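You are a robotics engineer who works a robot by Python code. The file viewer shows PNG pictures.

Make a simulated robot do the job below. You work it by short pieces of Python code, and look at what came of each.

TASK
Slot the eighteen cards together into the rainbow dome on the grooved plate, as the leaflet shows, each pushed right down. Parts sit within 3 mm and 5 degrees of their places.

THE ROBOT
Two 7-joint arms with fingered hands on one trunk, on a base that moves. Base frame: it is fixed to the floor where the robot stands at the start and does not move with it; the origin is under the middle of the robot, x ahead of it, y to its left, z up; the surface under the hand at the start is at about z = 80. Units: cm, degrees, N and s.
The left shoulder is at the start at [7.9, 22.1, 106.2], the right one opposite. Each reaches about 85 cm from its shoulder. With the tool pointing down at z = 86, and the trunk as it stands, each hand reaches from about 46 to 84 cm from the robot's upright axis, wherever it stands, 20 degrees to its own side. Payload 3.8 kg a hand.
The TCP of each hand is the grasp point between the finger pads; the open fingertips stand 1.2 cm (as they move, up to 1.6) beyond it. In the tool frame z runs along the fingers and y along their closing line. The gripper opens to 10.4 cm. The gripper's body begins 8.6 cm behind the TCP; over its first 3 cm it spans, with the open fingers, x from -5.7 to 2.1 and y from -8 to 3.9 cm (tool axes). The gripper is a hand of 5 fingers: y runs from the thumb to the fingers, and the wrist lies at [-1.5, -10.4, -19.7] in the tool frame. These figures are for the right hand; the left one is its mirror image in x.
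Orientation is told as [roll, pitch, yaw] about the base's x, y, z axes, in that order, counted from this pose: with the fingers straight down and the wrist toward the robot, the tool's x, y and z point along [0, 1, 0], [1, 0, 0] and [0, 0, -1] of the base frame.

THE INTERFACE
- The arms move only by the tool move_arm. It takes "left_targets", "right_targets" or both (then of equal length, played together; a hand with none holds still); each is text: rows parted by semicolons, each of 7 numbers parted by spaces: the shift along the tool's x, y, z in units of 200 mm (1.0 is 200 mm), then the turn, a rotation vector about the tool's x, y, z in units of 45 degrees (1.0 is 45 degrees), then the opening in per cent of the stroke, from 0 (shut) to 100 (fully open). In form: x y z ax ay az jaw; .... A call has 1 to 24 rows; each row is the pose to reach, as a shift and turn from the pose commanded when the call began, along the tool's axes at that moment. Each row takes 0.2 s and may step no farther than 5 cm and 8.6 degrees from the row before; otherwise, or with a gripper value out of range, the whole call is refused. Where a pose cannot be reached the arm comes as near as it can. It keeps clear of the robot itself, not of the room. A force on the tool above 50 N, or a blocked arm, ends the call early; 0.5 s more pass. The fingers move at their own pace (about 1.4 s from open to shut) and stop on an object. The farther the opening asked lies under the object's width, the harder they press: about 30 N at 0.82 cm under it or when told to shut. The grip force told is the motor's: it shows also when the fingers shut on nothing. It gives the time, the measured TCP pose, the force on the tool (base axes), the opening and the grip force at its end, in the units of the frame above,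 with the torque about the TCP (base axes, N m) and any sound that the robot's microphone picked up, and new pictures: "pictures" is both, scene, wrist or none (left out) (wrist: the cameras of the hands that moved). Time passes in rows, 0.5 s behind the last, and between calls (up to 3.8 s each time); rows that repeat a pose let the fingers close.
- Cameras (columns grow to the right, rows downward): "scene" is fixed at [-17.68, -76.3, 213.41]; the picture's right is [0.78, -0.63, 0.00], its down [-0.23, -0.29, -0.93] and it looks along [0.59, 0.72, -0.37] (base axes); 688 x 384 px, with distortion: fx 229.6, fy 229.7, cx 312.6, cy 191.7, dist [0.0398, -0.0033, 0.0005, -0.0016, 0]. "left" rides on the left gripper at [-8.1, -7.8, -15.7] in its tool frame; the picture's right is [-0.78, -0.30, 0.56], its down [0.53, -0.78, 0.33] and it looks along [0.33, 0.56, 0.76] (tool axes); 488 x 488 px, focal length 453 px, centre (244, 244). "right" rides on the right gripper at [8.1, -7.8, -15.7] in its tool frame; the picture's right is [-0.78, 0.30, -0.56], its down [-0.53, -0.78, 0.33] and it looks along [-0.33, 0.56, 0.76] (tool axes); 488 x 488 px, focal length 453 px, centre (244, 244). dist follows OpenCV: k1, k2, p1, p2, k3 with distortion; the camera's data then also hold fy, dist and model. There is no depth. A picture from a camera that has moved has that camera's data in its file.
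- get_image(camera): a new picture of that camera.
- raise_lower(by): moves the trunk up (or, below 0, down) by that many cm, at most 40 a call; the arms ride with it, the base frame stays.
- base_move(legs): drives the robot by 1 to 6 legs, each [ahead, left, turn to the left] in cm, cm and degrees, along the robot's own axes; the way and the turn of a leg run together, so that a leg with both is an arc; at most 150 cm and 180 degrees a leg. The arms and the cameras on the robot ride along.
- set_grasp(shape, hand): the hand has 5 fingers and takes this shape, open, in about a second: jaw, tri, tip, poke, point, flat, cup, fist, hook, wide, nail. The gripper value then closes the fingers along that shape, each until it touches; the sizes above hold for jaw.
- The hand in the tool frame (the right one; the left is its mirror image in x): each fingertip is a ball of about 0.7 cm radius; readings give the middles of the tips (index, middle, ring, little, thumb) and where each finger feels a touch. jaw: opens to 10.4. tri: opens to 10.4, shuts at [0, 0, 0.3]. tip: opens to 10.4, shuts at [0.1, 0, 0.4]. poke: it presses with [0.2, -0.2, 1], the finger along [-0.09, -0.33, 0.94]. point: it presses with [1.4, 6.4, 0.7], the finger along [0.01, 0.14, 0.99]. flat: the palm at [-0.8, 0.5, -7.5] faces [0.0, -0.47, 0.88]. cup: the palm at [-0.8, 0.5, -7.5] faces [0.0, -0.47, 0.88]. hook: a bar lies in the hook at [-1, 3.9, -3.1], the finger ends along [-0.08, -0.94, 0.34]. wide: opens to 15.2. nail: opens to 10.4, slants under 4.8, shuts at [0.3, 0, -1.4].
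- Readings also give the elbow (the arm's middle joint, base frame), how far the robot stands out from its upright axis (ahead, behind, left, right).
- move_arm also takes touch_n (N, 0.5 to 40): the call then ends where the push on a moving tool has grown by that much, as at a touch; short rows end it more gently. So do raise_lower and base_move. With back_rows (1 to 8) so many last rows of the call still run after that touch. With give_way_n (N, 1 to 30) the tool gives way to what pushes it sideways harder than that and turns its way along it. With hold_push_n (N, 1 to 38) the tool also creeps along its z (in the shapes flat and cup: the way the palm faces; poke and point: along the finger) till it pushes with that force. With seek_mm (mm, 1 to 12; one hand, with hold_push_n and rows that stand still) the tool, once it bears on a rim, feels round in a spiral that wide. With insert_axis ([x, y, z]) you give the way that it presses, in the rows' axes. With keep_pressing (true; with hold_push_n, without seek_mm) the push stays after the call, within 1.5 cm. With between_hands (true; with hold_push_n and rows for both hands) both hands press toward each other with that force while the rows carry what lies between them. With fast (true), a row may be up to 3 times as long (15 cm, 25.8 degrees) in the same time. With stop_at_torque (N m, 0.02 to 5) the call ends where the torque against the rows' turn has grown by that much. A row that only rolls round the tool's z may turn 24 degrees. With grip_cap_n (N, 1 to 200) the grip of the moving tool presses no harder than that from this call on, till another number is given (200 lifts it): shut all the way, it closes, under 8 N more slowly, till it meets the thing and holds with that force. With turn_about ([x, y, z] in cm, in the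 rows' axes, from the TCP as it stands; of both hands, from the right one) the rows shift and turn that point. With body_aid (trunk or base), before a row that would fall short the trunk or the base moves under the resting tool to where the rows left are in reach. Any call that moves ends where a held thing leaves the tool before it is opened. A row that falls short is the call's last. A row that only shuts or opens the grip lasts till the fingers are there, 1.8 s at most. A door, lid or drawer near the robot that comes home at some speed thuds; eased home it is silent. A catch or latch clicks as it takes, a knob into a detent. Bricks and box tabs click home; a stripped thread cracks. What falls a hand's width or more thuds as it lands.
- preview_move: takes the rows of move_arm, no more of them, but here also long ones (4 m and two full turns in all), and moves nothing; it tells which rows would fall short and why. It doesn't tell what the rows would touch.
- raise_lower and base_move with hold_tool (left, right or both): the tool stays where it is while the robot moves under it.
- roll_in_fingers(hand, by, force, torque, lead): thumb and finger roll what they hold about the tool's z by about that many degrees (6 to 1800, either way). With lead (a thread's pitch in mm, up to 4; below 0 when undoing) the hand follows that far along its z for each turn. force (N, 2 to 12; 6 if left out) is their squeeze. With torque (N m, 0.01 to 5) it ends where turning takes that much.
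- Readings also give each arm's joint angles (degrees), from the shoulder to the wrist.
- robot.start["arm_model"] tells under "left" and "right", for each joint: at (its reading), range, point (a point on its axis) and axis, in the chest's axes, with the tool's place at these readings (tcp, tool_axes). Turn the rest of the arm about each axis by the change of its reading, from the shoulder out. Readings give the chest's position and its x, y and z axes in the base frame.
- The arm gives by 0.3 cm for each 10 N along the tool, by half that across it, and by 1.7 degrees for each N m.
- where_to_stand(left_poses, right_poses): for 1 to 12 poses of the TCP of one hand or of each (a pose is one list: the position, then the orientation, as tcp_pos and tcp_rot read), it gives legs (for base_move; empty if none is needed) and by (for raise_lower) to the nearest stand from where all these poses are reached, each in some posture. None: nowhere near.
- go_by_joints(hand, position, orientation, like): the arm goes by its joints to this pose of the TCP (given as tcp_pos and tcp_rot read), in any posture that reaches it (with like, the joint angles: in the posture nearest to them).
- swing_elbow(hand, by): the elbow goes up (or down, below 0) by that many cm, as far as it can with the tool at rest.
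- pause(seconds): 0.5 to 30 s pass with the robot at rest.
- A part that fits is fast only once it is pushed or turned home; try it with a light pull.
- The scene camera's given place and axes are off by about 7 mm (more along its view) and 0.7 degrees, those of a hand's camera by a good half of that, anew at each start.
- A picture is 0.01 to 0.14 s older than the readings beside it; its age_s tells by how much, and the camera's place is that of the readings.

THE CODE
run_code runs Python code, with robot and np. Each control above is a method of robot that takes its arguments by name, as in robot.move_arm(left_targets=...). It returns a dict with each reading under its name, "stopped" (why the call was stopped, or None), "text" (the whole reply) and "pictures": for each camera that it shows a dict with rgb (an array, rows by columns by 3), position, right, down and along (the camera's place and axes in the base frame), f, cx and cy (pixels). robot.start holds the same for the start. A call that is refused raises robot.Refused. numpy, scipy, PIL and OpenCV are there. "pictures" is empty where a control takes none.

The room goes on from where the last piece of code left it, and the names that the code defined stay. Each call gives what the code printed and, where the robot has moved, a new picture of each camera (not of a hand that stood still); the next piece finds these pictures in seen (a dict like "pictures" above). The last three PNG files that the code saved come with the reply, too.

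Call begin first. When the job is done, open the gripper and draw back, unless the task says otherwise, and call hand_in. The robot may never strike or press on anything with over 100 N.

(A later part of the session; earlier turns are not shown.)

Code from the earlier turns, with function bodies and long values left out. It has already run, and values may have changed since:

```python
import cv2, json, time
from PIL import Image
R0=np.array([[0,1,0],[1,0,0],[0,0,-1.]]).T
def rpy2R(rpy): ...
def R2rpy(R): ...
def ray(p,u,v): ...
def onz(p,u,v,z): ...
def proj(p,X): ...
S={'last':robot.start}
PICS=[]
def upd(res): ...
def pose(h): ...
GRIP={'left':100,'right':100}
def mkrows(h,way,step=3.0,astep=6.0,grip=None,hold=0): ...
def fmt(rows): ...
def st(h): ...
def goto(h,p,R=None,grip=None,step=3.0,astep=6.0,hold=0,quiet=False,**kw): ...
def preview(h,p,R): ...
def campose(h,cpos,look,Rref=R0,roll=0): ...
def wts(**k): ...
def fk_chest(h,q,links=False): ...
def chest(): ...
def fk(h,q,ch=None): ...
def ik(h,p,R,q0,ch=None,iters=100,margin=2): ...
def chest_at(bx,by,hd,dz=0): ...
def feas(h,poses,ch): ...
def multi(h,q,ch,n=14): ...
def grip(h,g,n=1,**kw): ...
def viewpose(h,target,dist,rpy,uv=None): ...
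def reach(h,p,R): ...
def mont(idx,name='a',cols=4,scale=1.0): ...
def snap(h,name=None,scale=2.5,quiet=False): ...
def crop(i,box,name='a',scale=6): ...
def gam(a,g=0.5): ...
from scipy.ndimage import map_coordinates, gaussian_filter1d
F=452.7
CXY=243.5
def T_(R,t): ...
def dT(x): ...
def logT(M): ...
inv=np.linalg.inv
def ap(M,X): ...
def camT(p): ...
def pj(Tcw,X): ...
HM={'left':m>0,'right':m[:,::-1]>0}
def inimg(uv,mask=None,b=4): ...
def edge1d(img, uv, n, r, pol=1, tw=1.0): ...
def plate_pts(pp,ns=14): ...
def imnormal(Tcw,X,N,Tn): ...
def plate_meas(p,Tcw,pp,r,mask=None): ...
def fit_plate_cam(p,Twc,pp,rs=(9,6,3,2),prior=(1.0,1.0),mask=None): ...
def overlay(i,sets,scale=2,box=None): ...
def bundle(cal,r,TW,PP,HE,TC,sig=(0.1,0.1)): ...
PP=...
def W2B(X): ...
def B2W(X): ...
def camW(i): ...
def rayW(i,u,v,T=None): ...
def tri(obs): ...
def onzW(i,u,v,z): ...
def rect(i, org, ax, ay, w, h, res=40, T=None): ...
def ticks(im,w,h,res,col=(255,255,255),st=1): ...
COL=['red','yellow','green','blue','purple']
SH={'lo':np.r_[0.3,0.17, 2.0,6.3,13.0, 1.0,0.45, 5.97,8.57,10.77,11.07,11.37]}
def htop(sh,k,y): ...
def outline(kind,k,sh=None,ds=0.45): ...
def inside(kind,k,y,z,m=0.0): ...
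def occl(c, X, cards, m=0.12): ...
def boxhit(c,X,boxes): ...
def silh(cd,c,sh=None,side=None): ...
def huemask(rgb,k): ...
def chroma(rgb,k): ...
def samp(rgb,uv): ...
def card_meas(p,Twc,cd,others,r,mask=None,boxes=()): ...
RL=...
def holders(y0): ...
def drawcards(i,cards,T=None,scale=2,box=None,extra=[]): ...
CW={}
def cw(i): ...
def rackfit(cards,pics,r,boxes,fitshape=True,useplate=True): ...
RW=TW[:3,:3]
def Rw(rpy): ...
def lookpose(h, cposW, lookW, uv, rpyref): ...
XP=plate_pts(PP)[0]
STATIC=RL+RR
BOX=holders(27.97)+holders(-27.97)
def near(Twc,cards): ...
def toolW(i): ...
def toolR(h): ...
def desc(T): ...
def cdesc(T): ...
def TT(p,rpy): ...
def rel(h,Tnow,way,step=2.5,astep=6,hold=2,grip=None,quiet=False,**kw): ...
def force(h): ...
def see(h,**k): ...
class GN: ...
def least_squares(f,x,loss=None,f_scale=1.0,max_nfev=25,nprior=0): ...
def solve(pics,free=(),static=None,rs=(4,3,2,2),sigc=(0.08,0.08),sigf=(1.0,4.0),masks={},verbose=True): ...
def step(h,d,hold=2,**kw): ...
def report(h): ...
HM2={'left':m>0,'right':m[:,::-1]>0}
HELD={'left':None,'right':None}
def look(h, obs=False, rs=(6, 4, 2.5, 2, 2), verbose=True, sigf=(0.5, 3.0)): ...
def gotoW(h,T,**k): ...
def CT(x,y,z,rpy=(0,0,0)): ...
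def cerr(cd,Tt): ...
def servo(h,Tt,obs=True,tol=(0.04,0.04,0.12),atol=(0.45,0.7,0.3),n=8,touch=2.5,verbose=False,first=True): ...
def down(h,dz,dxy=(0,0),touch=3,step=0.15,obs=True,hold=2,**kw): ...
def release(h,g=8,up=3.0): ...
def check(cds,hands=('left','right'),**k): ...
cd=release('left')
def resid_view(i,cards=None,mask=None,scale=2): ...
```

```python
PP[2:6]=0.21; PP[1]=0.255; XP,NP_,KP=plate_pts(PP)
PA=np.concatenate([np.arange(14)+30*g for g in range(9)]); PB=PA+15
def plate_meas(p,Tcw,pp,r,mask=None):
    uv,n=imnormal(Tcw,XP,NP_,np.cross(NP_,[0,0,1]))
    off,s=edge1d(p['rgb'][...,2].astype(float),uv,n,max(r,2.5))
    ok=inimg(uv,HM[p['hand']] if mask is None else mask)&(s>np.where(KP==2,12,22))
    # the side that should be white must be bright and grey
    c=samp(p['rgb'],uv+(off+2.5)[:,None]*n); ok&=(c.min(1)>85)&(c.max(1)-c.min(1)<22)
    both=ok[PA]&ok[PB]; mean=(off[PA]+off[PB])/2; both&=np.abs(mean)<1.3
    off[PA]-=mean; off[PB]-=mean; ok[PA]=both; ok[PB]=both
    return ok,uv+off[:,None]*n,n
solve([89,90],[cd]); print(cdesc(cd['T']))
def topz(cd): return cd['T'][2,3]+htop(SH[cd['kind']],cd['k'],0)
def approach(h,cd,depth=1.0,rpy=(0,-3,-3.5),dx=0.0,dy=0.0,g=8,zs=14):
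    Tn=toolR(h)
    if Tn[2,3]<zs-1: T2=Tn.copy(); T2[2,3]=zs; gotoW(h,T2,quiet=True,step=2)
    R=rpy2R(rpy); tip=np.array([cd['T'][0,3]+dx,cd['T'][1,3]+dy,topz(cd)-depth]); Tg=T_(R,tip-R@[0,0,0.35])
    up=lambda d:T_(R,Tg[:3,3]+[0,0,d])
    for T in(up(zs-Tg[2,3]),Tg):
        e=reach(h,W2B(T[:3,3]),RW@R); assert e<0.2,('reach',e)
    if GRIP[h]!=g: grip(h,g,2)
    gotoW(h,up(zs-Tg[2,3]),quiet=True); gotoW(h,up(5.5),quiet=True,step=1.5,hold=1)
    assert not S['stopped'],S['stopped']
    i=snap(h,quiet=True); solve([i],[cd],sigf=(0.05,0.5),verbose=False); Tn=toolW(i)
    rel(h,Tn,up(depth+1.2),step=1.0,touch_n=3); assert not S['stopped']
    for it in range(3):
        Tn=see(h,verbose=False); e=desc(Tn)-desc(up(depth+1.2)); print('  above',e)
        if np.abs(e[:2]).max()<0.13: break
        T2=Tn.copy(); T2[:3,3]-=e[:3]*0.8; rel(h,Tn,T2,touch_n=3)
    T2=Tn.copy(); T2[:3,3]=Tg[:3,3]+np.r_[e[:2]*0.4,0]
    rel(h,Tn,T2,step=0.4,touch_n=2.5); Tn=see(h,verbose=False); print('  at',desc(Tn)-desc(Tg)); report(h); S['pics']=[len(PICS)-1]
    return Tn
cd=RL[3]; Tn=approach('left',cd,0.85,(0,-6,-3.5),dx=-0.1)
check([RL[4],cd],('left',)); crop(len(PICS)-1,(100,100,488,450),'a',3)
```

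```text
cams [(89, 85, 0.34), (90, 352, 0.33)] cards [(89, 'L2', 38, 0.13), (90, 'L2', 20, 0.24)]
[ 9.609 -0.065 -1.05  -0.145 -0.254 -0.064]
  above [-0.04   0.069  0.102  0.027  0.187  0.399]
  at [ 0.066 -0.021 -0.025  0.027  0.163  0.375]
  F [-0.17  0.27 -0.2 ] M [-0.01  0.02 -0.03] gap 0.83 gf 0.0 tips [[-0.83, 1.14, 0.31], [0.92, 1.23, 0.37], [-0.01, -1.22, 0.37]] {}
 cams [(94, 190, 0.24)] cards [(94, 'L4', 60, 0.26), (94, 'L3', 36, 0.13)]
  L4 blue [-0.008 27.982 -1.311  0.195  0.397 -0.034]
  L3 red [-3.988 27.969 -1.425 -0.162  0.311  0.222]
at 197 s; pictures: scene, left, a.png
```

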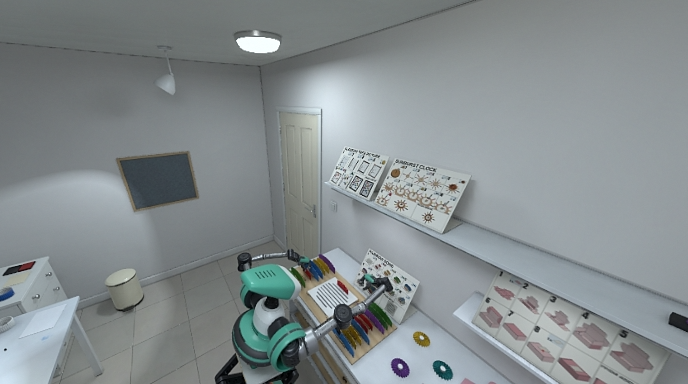

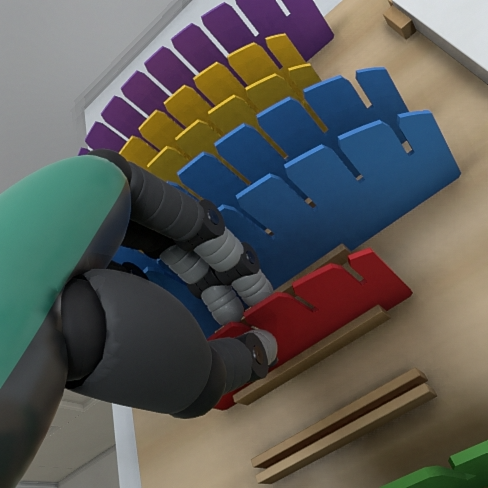

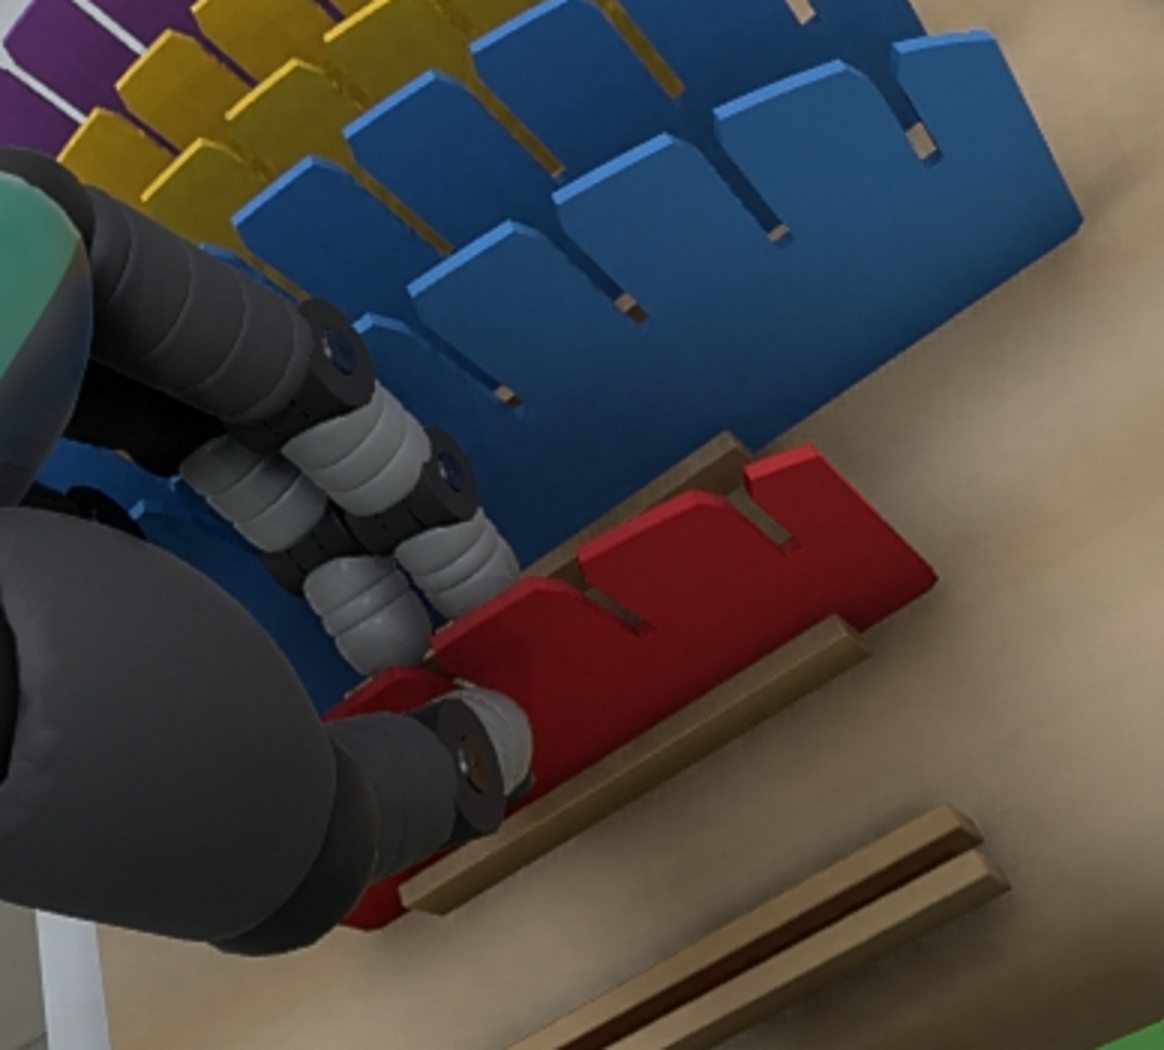

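```python
RL[4]['T']=CT(0.04,27.967,-1.404,(0,0.07,-0.03)); cd['T']=CT(-3.96,27.975,-1.404,(0,.1,0))
def pinch(h,cd,cap=7.5,lift=10):
    Tn=toolW(S['pics'][0]); grip(h,0,3,grip_cap_n=cap); report(h)
    tc=S['last'].get(h+'_touch'); assert tc and tc[4] is not None and tc[0] is not None and tc[1] is not None,tc
    HELD[h]=(cd,inv(Tn)@cd['T']); T2=Tn.copy(); T2[2,3]+=1.6
    rel(h,Tn,T2,step=0.4); Tn,Tc=look(h,rs=(9,6,4,2.5,2),verbose=False); print('  inh',cdesc(T_(R0,[0,0,0])@HELD[h][1]),'F',force(h)[0].round(1))
    T2=Tn.copy(); T2[2,3]+=lift-Tc[2,3]
    rel(h,Tn,T2,step=1.2,touch_n=4); report(h); Tn,Tc=look(h)
pinch('left',cd)
i=S['pics'][0]; Image.fromarray(drawcards(i,STATIC,cw(i),3,(150,150,488,450))).save('a.png')
```

```text
F [-0.15  0.28 -0.04] M [0.02 0.   0.01] gap 0.0 gf 7.5 tips [[-0.85, 0.61, 0.48], [0.94, 0.61, 0.38], [0.03, -0.67, 0.3]] {'left_touch': [[-0.86, 0.1, 0.43], [0.96, 0.09, 0.23], None, None, [0.05, -0.18, 0.27]]}
  inh [-0.5    0.055 -5.679  0.711  4.789  1.819] F [-0.1 -0.2  0.3]
  F [-0.1  -0.14  0.16] M [0.01 0.01 0.01] gap 0.0 gf 7.5 tips [[-0.87, 0.73, 0.48], [0.78, 0.6, 0.42], [-0.02, -0.59, 0.3]] {'left_touch': [[-0.87, 0.18, 0.25], [0.81, 0.08, 0.43], None, None, [-0.05, -0.13, 0.27]]}
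 cams [(96, 321, 0.18)] cards [(96, 'L3', 62, 0.23)]
 card [-4.131 27.903 10.065 -0.524 -0.675 -1.883] sd [0.013 0.01  0.028 0.097 0.088 0.061] 
 tool [-4.172 27.979 15.698 -0.002 -5.8   -3.133] inhand [-0.525 -0.074 -5.609 -0.395  5.124  1.255]
at 204 s; pictures: scene, left, a.png
```

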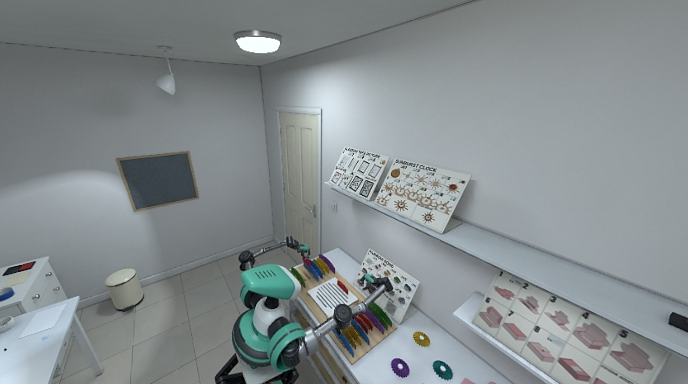

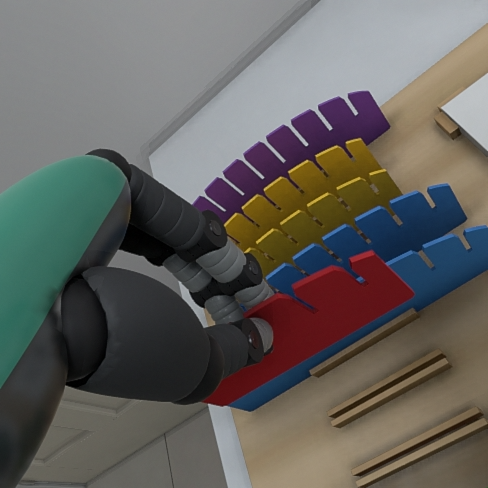

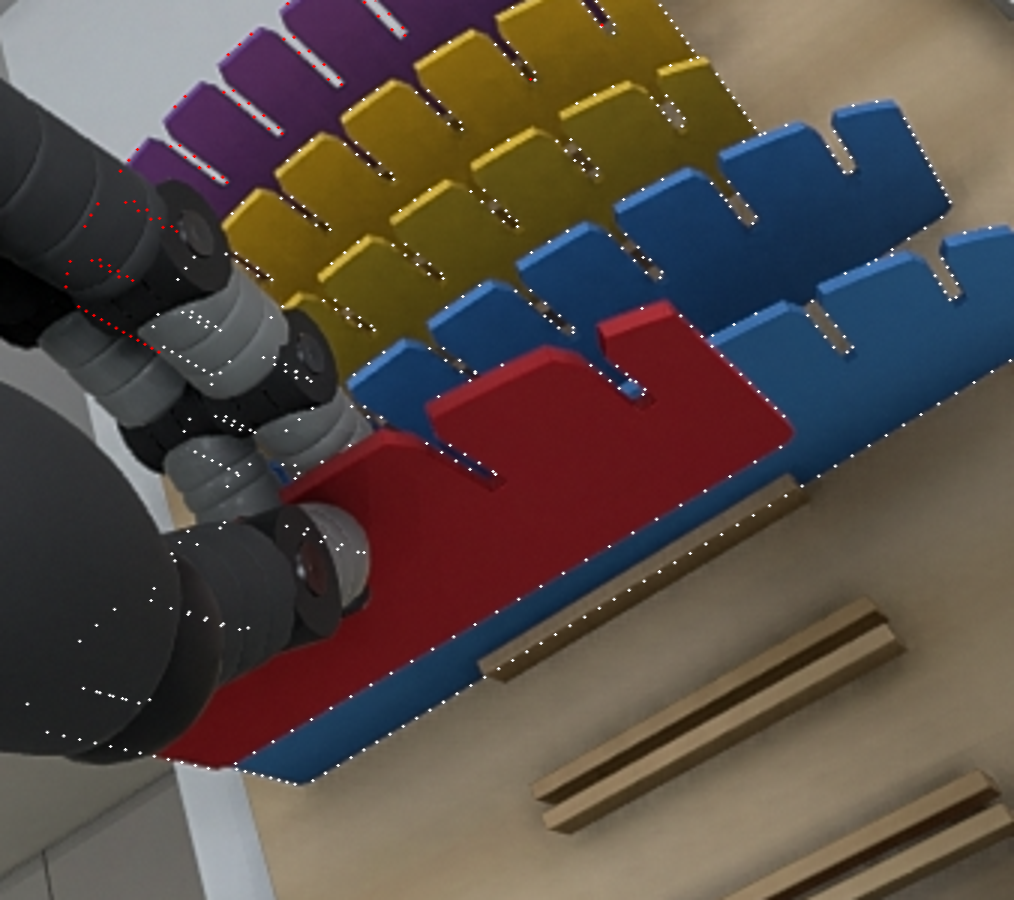

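```python
def observer(x,dx=-1.5):
    for yaw in(65,55,45,35,25):
        p,R=lookpose('right',[x+dx,-28,28],[x,0,2],(140,240),[0,0,yaw])
        if reach('right',p,R)<0.05 and B2W(p)[2]>11.5: break
    else: raise RuntimeError('no observer pose')
    goto('right',p,R,hold=2,quiet=True); print('obs',desc(toolR('right')).round(1),S['stopped'])
def carry(h,x,z=1.5,zs=10):
    G=HELD[h][1]
    for T in(CT(x,0,zs),CT(x,0,z)):
        T=T@inv(G); assert reach(h,W2B(T[:3,3]),RW@T[:3,:3])<0.2
    gotoW(h,CT(x,0,zs)@inv(G),step=2.0,astep=4,quiet=True,hold=1); assert not S['stopped'],S['stopped']
    Tn,Tc=look(h,False,verbose=False); print('  over',cdesc(Tc))
    rel(h,Tn,CT(x,0,z)@inv(HELD[h][1]),step=1.0,touch_n=3); assert not S['stopped']
def show(scale=2):
    mont([drawcards(i,STATIC,cw(i),scale) for i in S['pics']],cols=len(S['pics']))
observer(-9.6); carry('left',-9.6); ok=servo('left',CT(-9.6,0,0.35)); print(ok); show()
```

```text
obs [ -4.8 -16.3  14.   18.8 -18.2  75.7] None
  over [-9.51  -0.135  9.838 -0.008 -0.104 -0.029]
  err [-0.013  0.137  1.236 -0.404 -0.727 -0.388] F [-0.2 -0.2  0. ]
  err [-0.042 -0.063  0.028 -0.505  0.292  0.107] F [ 0.  -0.6 -0.1]
  err [-0.06   0.202 -0.056  1.786  1.079  2.867] F [ 0.3 -0.2 -0.1]
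  err [-0.089 -0.021  0.029  0.276  0.516  0.357] F [-0.3 -0.2  0.1]
  err [-0.058  0.034 -0.081  0.221  0.361 -1.624] F [ 0.  -0.2  0.1]
  err [ 0.005  0.119  0.019  0.149  0.347 -0.242] F [-0.   0.4 -0.2]
  err [-0.015 -0.029 -0.055  0.226  0.384 -0.178] F [-0.  -0.2 -0. ]
True
at 219 s; pictures: scene, right, left, a.png
```

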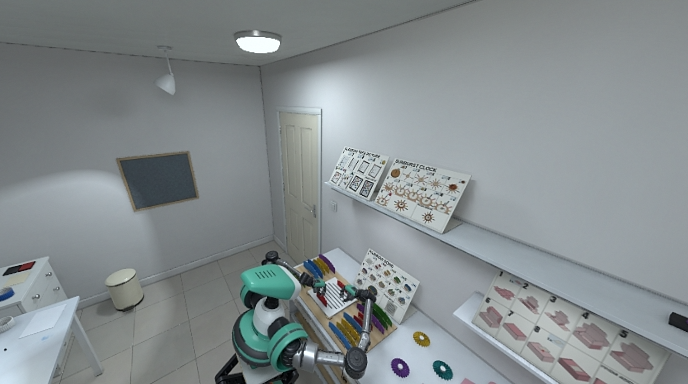

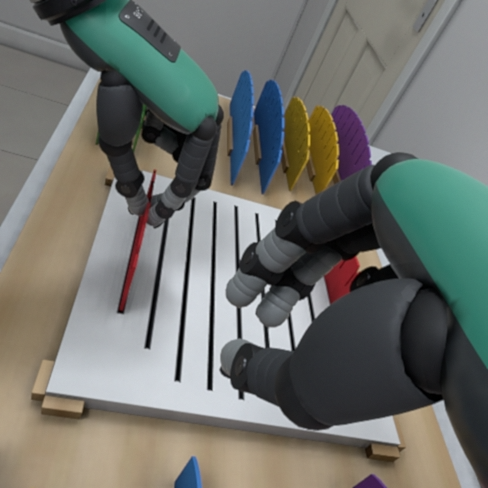

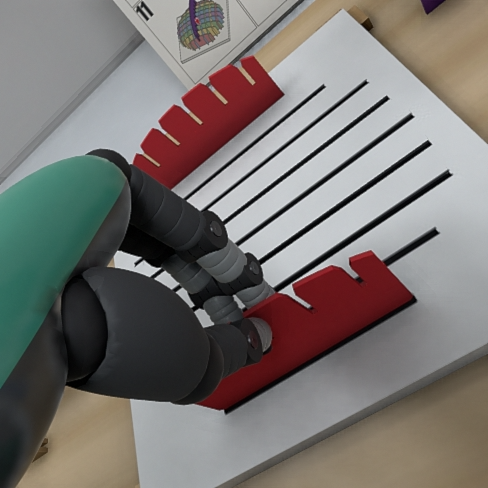

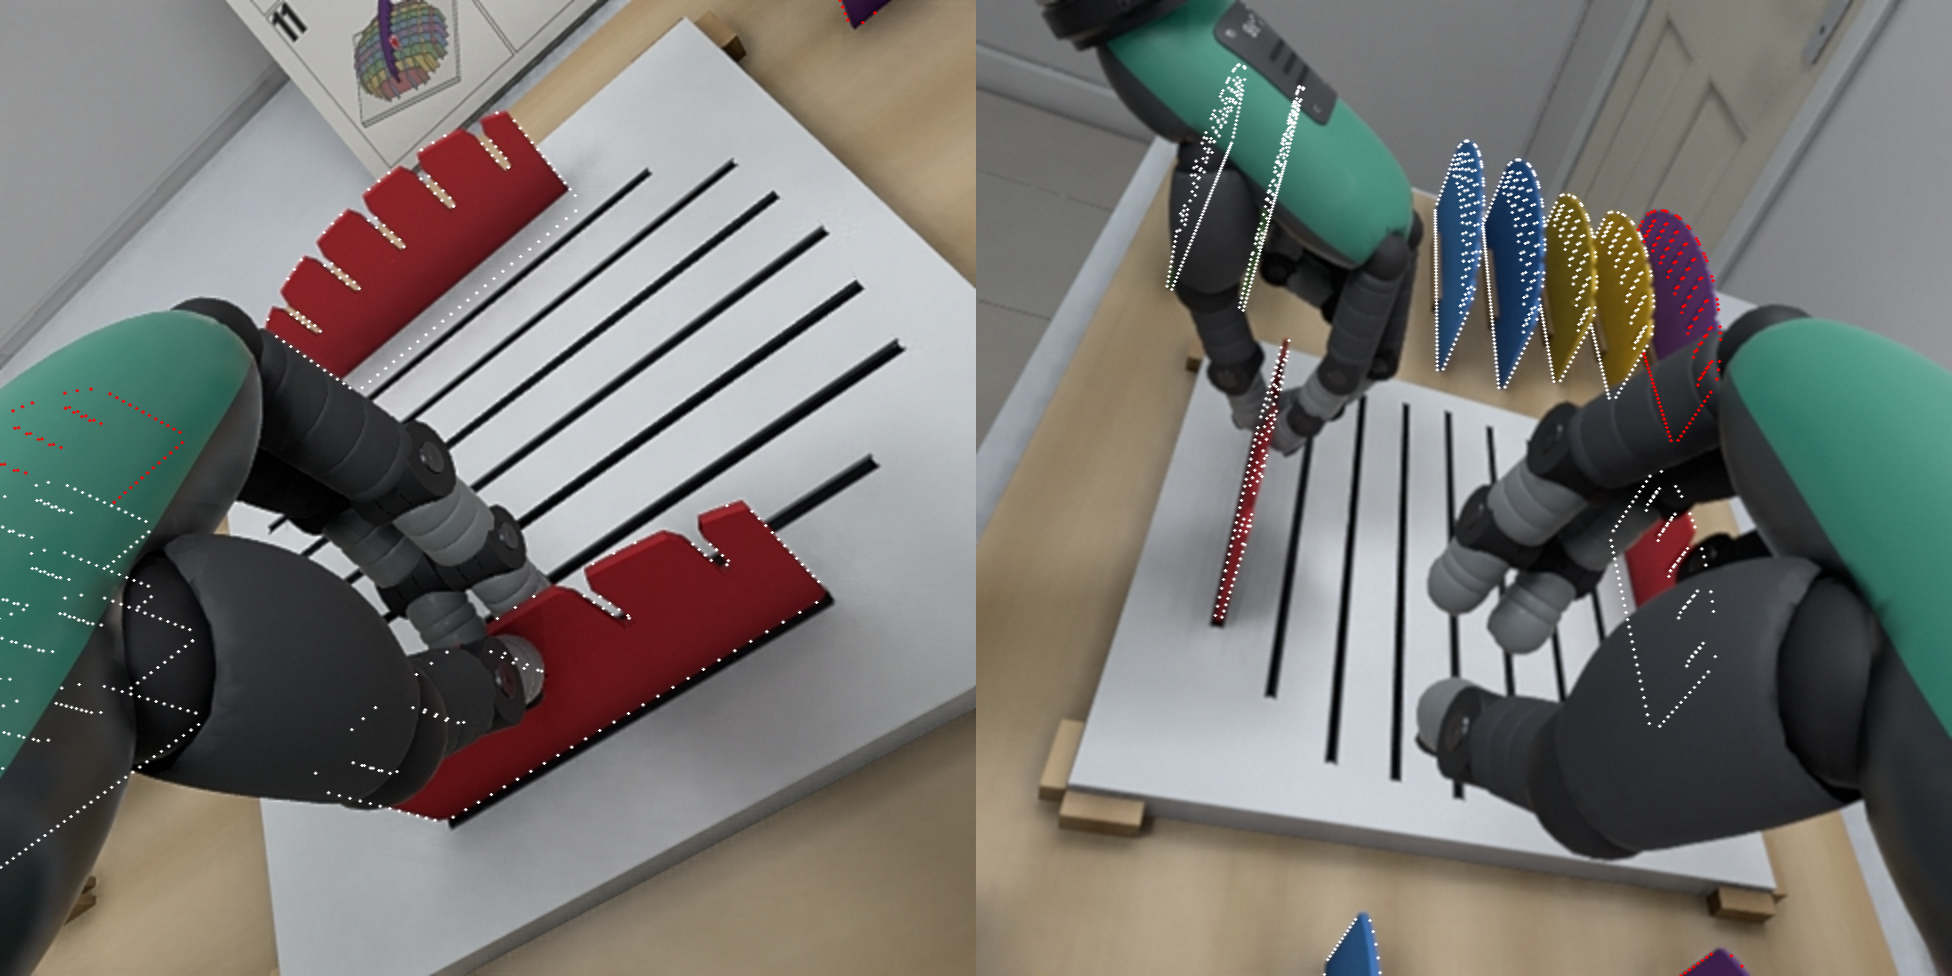

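```python
down('left',0.65,step=0.2)
if not S['stopped'] and cd['T'][2,3]<-0.2:
    down('left',0.65,step=0.2)
    if not S['stopped']: down('left',cd['T'][2,3]+1.1+0.1,step=0.1)
report('left')
```

```text
card [-9.53  -0.073 -0.243 -0.863 -0.543 -0.144] tool [-9.564 -0.02   5.389] F [-0.1  1.8  1.5] M [0.   0.   0.02] inh [-0.53 -0.01 -5.61 -0.23  5.21  2.36] {}
STOPPED stopped in row 4 (left hand): the force on the tool changed by as much as was asked; the commanded pose now lies on the row's line, as far along as the tool got
  card [-9.538 -0.064 -0.373 -2.229 -0.201 -0.214] tool [-9.542  0.069  5.231] F [0.5 2.8 2.8] M [-0.02 -0.    0.04] inh [-0.55 -0.09 -5.58 -1.52  5.53  2.32] {}
  F [0.55 2.76 2.8 ] M [-0.02 -0.    0.04] gap 0.0 gf 7.0 tips [[-0.85, 0.76, 0.41], [0.96, 0.62, 0.38], [0.14, -0.58, 0.29]] {'left_touch': [[-0.92, 0.2, 0.43], [0.84, 0.09, 0.25], None, None, [0.1, -0.09, 0.33]]}
at 221 s; pictures: scene, left
```

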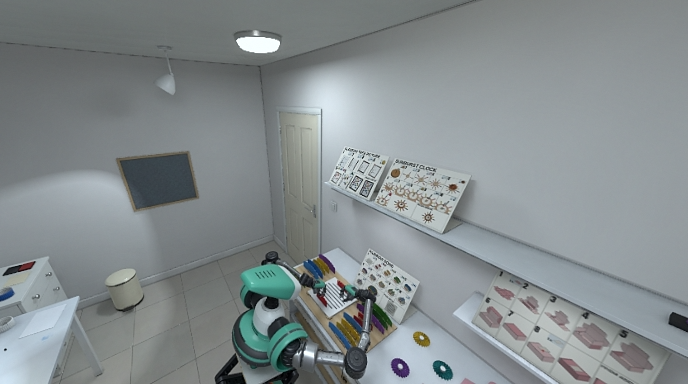

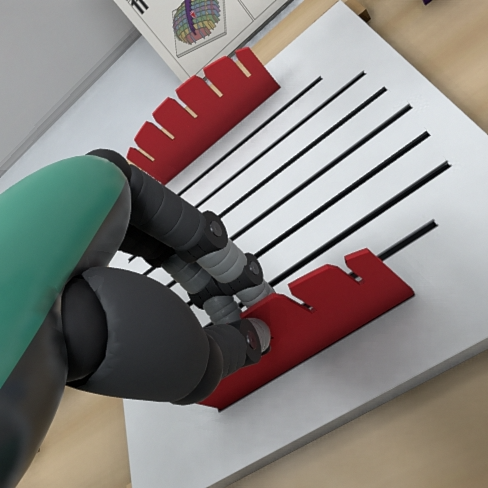

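```python
down('left',-0.1,(-0.04,0.12),step=0.08,touch=4)
down('left',0.25,(0,0.03),step=0.1)
```

```text
card [-9.477 -0.051 -0.304 -1.294 -2.662  0.17 ] tool [-9.635  0.046  5.281] F [0.3 1.4 0.9] M [0.03 0.   0.01] inh [-0.4  -0.05 -5.57 -0.64  3.09  2.67] {}
  card [-9.454 -0.04  -0.502 -3.485 -2.216 -0.086] tool [-9.61   0.257  5.046] F [-0.3  1.5  1.5] M [ 0.   -0.01  0.  ] inh [-0.39 -0.24 -5.54 -2.75  3.51  2.41] {}
at 224 s; pictures: scene
```

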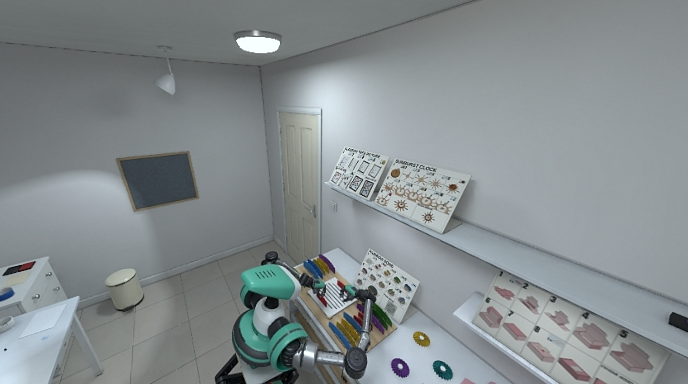

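```python
pics=S['pics']
a=drawcards(pics[0],[cd],cw(pics[0]),6,(330,220,460,340)); b=drawcards(pics[1],[cd],cw(pics[1]),4,(60,160,255,340))
mont([a,b],cols=2)
down('left',-1.0,step=0.2,touch=5)
```

```text
card [-9.615 -0.082  0.393 -1.83   0.192 -0.964] tool [-9.582  0.076  6.05 ] F [-0.3 -0.3  0.2] M [ 0.   -0.01  0.  ] inh [-0.59 -0.12 -5.63 -1.25  5.89  1.61] {}
at 226 s; pictures: scene, left, a.png
```

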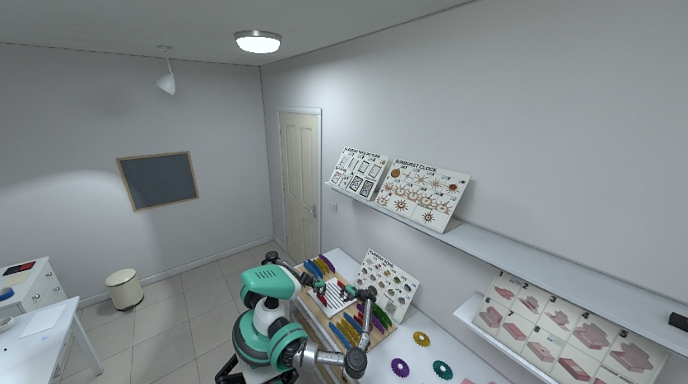

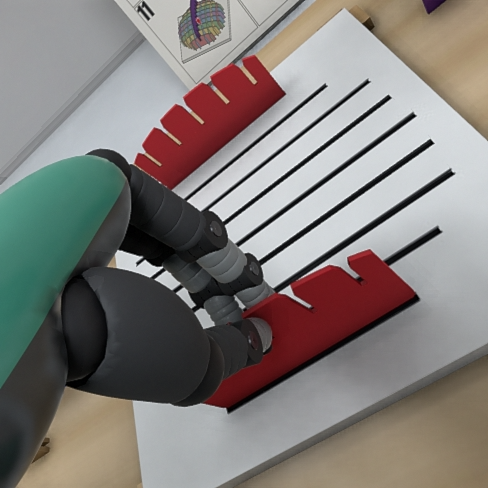

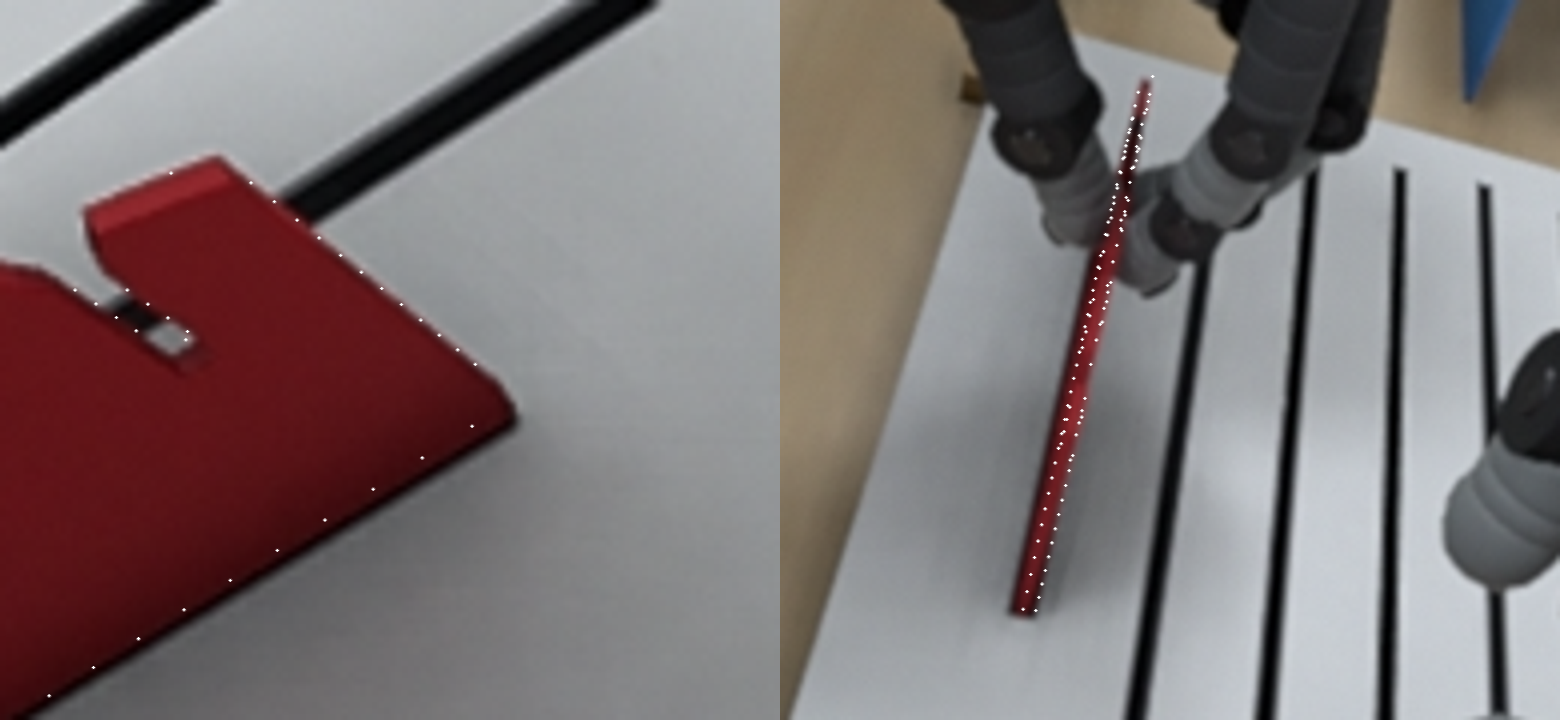

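```python
def solidhit(cd,c,D,m=0.0,tmax=None,ns=6):
    # rays c+t*D (plate frame) against the solid card
    Ti=inv(cd['T']); a=ap(Ti,c); d=D@Ti[:3,:3].T; sh=SH[cd['kind']]; k=cd['k']
    lo=np.array([-sh[0]/2-m,-sh[7+k]-m,-m]); hi=np.array([sh[0]/2+m,sh[7+k]+m,htop(sh,k,0)+m])
    t1=(lo-a)/(d+1e-12); t2=(hi-a)/(d+1e-12); tn=np.minimum(t1,t2).max(1); tf=np.maximum(t1,t2).min(1)
    if tmax is not None: tf=np.minimum(tf,tmax)
    ok=(tn<tf)&(tf>0); hit=np.zeros(len(D),bool)
    if ok.any():
        t=tn[ok,None]+(tf-tn)[ok,None]*np.linspace(.001,.999,ns); Y=a+d[ok,None,:]*t[...,None]
        hit[ok]=inside(cd['kind'],k,Y[...,1],Y[...,2],m).any(1)
    return hit
def occl(c,X,cards,m=0.12):
    hit=np.zeros(len(X),bool)
    for cd in cards: hit|=solidhit(cd,c,X-c,m,tmax=0.995)
    return hit
OLC={}
def outl2(kind,k):
    if (kind,k) not in OLC:
        X,N,K=outline(kind,k); t=SH[kind][0]/2
        OLC[kind,k]=(np.vstack([X+[t,0,0],X-[t,0,0]]),np.vstack([N,N]),np.r_[K,K])
    return OLC[kind,k]
def pixray(Twc,uv): return np.c_[(uv-CXY)/F,np.ones(len(uv))]@Twc[:3,:3].T
def silh2(cd,Twc):
    Xc,Nc,K=outl2(cd['kind'],cd['k']); X=ap(cd['T'],Xc); Tn=np.cross(Nc,[1,0,0])@cd['T'][:3,:3].T; Ti=inv(Twc); c=Twc[:3,3]
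    uv=pj(Ti,X); t=pj(Ti,X+0.01*Tn)-uv; t/=np.linalg.norm(t,axis=1,keepdims=True)+1e-12; n=np.stack([-t[:,1],t[:,0]],1)
    h=lambda s:solidhit(cd,c,pixray(Twc,uv+s*n),ns=12)
    a,b=h(0.25),h(-0.25); sil=(a!=b)&(ap(Ti,X)[:,2]>2); n=np.where(a[:,None],-n,n)
    sil&=~h(1.0)&~h(2.0)&h(-1.0)&h(-2.0)
    return Xc[sil],X[sil],uv[sil],n[sil],K[sil]
def prep(p):
    if 'f32' not in p: p['f32']=p['rgb'].astype(np.float32); p['hm']={}; p['ch']={}
    return p
def samp(rgb,uv):
    q=uv.astype(np.float32); n=len(q); pad=(-n)%256; q=np.vstack([q,np.zeros((pad,2),np.float32)]).reshape(-1,256,2)
    return cv2.remap(rgb.astype(np.float32,copy=False),q[...,0],q[...,1],cv2.INTER_LINEAR,borderMode=cv2.BORDER_REPLICATE).reshape(-1,3)[:n].astype(float) if n else np.zeros((0,3))
def card_meas2(p,Twc,cd,others,r,mask=None,boxes=()):
    c=Twc[:3,3]; Xc,X,uv,n,K=silh2(cd,Twc); k=cd['k']
    ok=inimg(uv,HM[p['hand']] if mask is None else mask)&~boxhit(c,X,boxes)
    if r>2.5: ok&=K<3
    Xc,X,uv,n,K=[a[ok] for a in(Xc,X,uv,n,K)]
    ok=~occl(c,X,others); Xc,X,uv,n,K=[a[ok] for a in(Xc,X,uv,n,K)]
    if len(X)==0: return Xc,uv,n,K
    rgb=p['rgb']; cache=S.setdefault('cache',{})
    if len(cache)>40: cache.clear()
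    if (id(rgb),k) not in cache: cache[id(rgb),k]=(chroma(rgb,k),huemask(rgb,k),rgb.astype(np.float32),rgb)
    chm,hm,f32,_=cache[id(rgb),k]
    off,s=edge1d(chm,uv,n,r,-1); m=uv+off[:,None]*n; ok=s>4
    if r<=2.5:
        w=samp(f32,m-1.3*n)-samp(f32,m+1.3*n); nw=np.linalg.norm(w,axis=1); w/=nw[:,None]+1e-9
        S_=np.arange(-3.5,3.51,.25); tt=np.stack([-n[:,1],n[:,0]],1); prof=0
        for kk in(-1,0,1):
            q=(m[:,None,:]+S_[None,:,None]*n[:,None,:]+kk*tt[:,None,:]).reshape(-1,2); prof=prof+(samp(f32,q).reshape(len(m),-1,3)*w[:,None,:]).sum(2)/3
        g=-gaussian_filter1d(prof,2.0,axis=1,order=1); j=g[:,10:-10].argmax(1)+10; ar=np.arange(len(m)); a,b,cc=g[ar,j-1],g[ar,j],g[ar,j+1]
        o=S_[j]+.25*np.clip(.5*(a-cc)/np.minimum(a-2*b+cc,-1e-9),-1,1); ok&=(j>10)&(j<len(S_)-11)&(nw>18); m=m+o[:,None]*n
    ij=np.clip((m-1.7*n).round().astype(int),0,487); ok&=hm[ij[:,1],ij[:,0]]
    ij=np.clip((m+2.2*n).round().astype(int),0,487); ok&=~hm[ij[:,1],ij[:,0]]|(K>=3)
    return Xc[ok],m[ok],n[ok],K[ok]
PLBOX=[((-13,-13,-2),(13,13,0.04))]
def solve(pics,free=(),static=None,rs=(4,3,2,2),sigc=(0.08,0.08),sigf=(1.0,4.0),masks={},verbose=True,F0=None):
    static=[c for c in (STATIC if static is None else static) if not any(c is f for f in free)]
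    C0=[camW(i) for i in pics]; F0=[cd['T'].copy() for cd in free] if F0 is None else F0; nP=len(pics)
    x=np.concatenate([logT(inv(C0[a])@cw(i)) for a,i in enumerate(pics)]+[logT(inv(a)@cd['T']) for a,cd in zip(F0,free)])
    sf=np.array(sigf,float); sf=np.repeat(sf,3) if sf.shape==(2,) else sf
    for r in rs:
        Cs=[C0[a]@dT(x[6*a:6*a+6]) for a in range(nP)]; SM=[]; FM=[]
        for a,i in enumerate(pics):
            p=PICS[i]; mk=masks.get(i); vis=near(Cs[a],static)+list(free); c=Cs[a][:3,3]; rr=min(r,4)
            ok,m,n=plate_meas(p,inv(Cs[a]),PP,rr,mk); ok&=~occl(c,XP,vis,0.25); Xs,ms,ns=[XP[ok]],[m[ok]],[n[ok]]
            for cd in vis:
                j=[q for q,f_ in enumerate(free) if f_ is cd]
                Xc,m,n,K=card_meas2(p,Cs[a],cd,[o for o in vis if o is not cd],r if j else rr,mk,BOX+PLBOX)
                if j: FM.append((a,j[0],Xc,m,n,K))
                else: Xs.append(ap(cd['T'],Xc)); ms.append(m); ns.append(n)
            SM.append((np.vstack(Xs),np.vstack(ms),np.vstack(ns),np.r_[np.full(len(Xs[0]),.25),np.full(sum(map(len,Xs[1:])),.45)]))
        def f(x,parts=False):
            Ci=[inv(C0[a]@dT(x[6*a:6*a+6])) for a in range(nP)]; Fs=[F0[j]@dT(x[6*(nP+j):6*(nP+j)+6]) for j in range(len(free))]
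            o1=[((pj(Ci[a],X)-m)*n).sum(1)/sg for a,(X,m,n,sg) in enumerate(SM)]
            o2=[((pj(Ci[a]@Fs[j],X)-m)*n).sum(1)/.3 for a,j,X,m,n,K in FM]
            if parts: return o1,o2
            return np.concatenate(o1+o2+[(x[:6*nP].reshape(-1,6)/np.repeat(sigc,3)*1.5).ravel(),(x[6*nP:].reshape(-1,6)/sf*1.5).ravel()])
        s=least_squares(f,x,f_scale=1.0 if r<=2 else r/2,max_nfev=12,nprior=len(x)); x=s.x
        for j,cd in enumerate(free): cd['T']=F0[j]@dT(x[6*(nP+j):6*(nP+j)+6])
    for a,i in enumerate(pics): CW[i]=C0[a]@dT(x[6*a:6*a+6])
    o1,o2=f(x,True); cov=np.linalg.inv(s.jac.T@s.jac); sd=np.sqrt(np.diag(cov))
    S['FM']=FM; S['sd']=sd
    S['q']='cams %s cards %s'%([(i,len(o),round(float(np.sqrt(np.mean((o*sm[3])**2))),2) if len(o) else None) for i,o,sm in zip(pics,o1,SM)],[(pics[a],free[j]['name'],len(o),round(float(np.sqrt(np.mean(o**2))*.3),2)) for (a,j,*_),o in zip(FM,o2) if len(o)])
    if verbose: print(' ',S['q'])
    return sd
def drawcards(i,cards,T=None,scale=2,box=None,extra=[]):
    T=cw(i) if T is None else T; sets=[]
    for cd in cards:
        Xc,X,uv,n,K=silh2(cd,T); v=~occl(T[:3,3],X,[o for o in cards if o is not cd],0)&~boxhit(T[:3,3],X,BOX+PLBOX); sets.append((uv[v],(255,255,255) if cd['k']!=4 else (255,0,0)))
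    return overlay(i,sets+extra,scale,box)
Tkeep=cd['T'].copy(); n=len(PICS); G=HELD['left'][1]
for i in range(98,n,2):
    assert PICS[i]['hand']=='left'
    cd['T']=toolW(i)@G; t0=time.time(); sd=solve([i,i+1],[cd],rs=(7,4,2.5,2,2),masks={i:HM2['left']},sigf=(.5,3),verbose=False); G=inv(toolW(i))@cd['T']
    print(i,cdesc(cd['T']),'inh',cdesc(T_(R0,[0,0,0])@G).round(2),S['q'][-50:],round(time.time()-t0,1))
HELD['left']=(cd,G)
```

```text
98 [-9.607  0.142  1.575 -0.432 -0.722 -0.404] inh [-0.51 -0.11 -5.66 -1.05  5.05  1.02] cards [(98, 'L3', 62, 0.16), (99, 'L3', 46, 0.75)] 1.0
100 [-9.644 -0.062  0.38  -0.504  0.296  0.129] inh [-0.53 -0.12 -5.64 -1.09  5.3   1.06] rds [(100, 'L3', 61, 0.18), (101, 'L3', 47, 0.88)] 1.1
102 [-9.661  0.2    0.299  1.8    1.084  2.875] inh [-0.59  0.06 -5.66  1.09  6.02  3.83] rds [(102, 'L3', 59, 0.31), (103, 'L3', 51, 0.56)] 1.2
104 [-9.688 -0.018  0.377  0.281  0.491  0.379] inh [-0.61  0.05 -5.63  1.08  6.19  3.91] rds [(104, 'L3', 64, 0.19), (105, 'L3', 51, 0.77)] 1.2
106 [-9.659  0.034  0.274  0.195  0.289 -1.588] inh [-0.59  0.08 -5.7   0.88  6.03  2.44] rds [(106, 'L3', 57, 0.36), (107, 'L3', 50, 0.66)] 1.0
108 [-9.596  0.119  0.37   0.149  0.34  -0.223] inh [-0.61  0.07 -5.65  0.87  6.09  2.3 ] rds [(108, 'L3', 61, 0.19), (109, 'L3', 40, 0.98)] 1.2
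110 [-9.614 -0.029  0.294  0.206  0.388 -0.172] inh [-0.61  0.07 -5.65  0.87  6.09  2.33] rds [(110, 'L3', 62, 0.24), (111, 'L3', 46, 1.04)] 1.0
112 [-9.51  -0.068 -0.23  -0.826 -0.75  -0.178] inh [-0.51 -0.01 -5.6  -0.19  4.99  2.32] ards [(112, 'L3', 35, 0.32), (113, 'L3', 32, 0.4)] 0.9
114 [-9.527 -0.06  -0.362 -2.187 -0.34  -0.219] inh [-0.54 -0.08 -5.57 -1.48  5.39  2.3 ] rds [(114, 'L3', 35, 0.24), (115, 'L3', 31, 0.45)] 0.9
116 [-9.457 -0.053 -0.296 -1.319 -2.766 -0.011] inh [-0.38 -0.05 -5.57 -0.68  2.98  2.47] ards [(116, 'L3', 32, 0.4), (117, 'L3', 64, 0.27)] 1.1
118 [-9.456 -0.036 -0.502 -3.483 -2.195 -0.034] inh [-0.39 -0.24 -5.54 -2.74  3.52  2.46] rds [(118, 'L3', 34, 0.32), (119, 'L3', 44, 0.39)] 1.1
120 [-9.617 -0.082  0.395 -1.839  0.186 -0.952] inh [-0.59 -0.12 -5.62 -1.25  5.88  1.61] rds [(120, 'L3', 62, 0.19), (121, 'L3', 38, 0.96)] 1.1
at 226 s; pictures: none, as the robot has not moved
```

```python
def resid_view(i,cards=None,mask=None,scale=2,box=(0,0,488,488),gain=5):
    cards=near(cw(i),STATIC) if cards is None else cards; p=PICS[i]; T=cw(i); c=T[:3,3]
    ok,m,n=plate_meas(p,inv(T),PP,2,mask); ok&=~occl(c,XP,cards,0.25); uv=[pj(inv(T),XP[ok])]; ms=[m[ok]]; ns=[n[ok]]
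    for cd in cards:
        Xc,m,n,K=card_meas2(p,T,cd,[o for o in cards if o is not cd],2,mask,BOX+PLBOX)
        uv.append(pj(inv(T)@cd['T'],Xc)); ms.append(m); ns.append(n)
    uv,ms,ns=map(np.vstack,(uv,ms,ns)); r=((ms-uv)*ns).sum(1)
    im=overlay(i,[(uv,(255,255,255))],scale,box)
    for a,rr,n in zip(uv,r,ns):
        p0=(a+.5-box[:2])*scale; cv2.line(im,tuple(p0.astype(int)),tuple((p0+n*rr*gain*scale).astype(int)),(255,0,255) if abs(rr)>.5 else (0,255,255),1)
    return im
print(S['q'],logT(inv(camW(121))@cw(121)),logT(inv(camW(120))@cw(120)))
mont([resid_view(121,scale=4,box=(30,160,280,420)),resid_view(120,mask=HM2['left'],scale=4,box=(190,170,440,430))],cols=2)
```

```text
cams [(120, 228, 0.22), (121, 362, 0.28)] cards [(120, 'L3', 62, 0.19), (121, 'L3', 38, 0.96)] [-0.066 -0.152  0.062  0.027 -0.031  0.016] [ 0.069  0.005  0.032  0.11  -0.062 -0.01 ]
at 226 s; pictures: a.png
```

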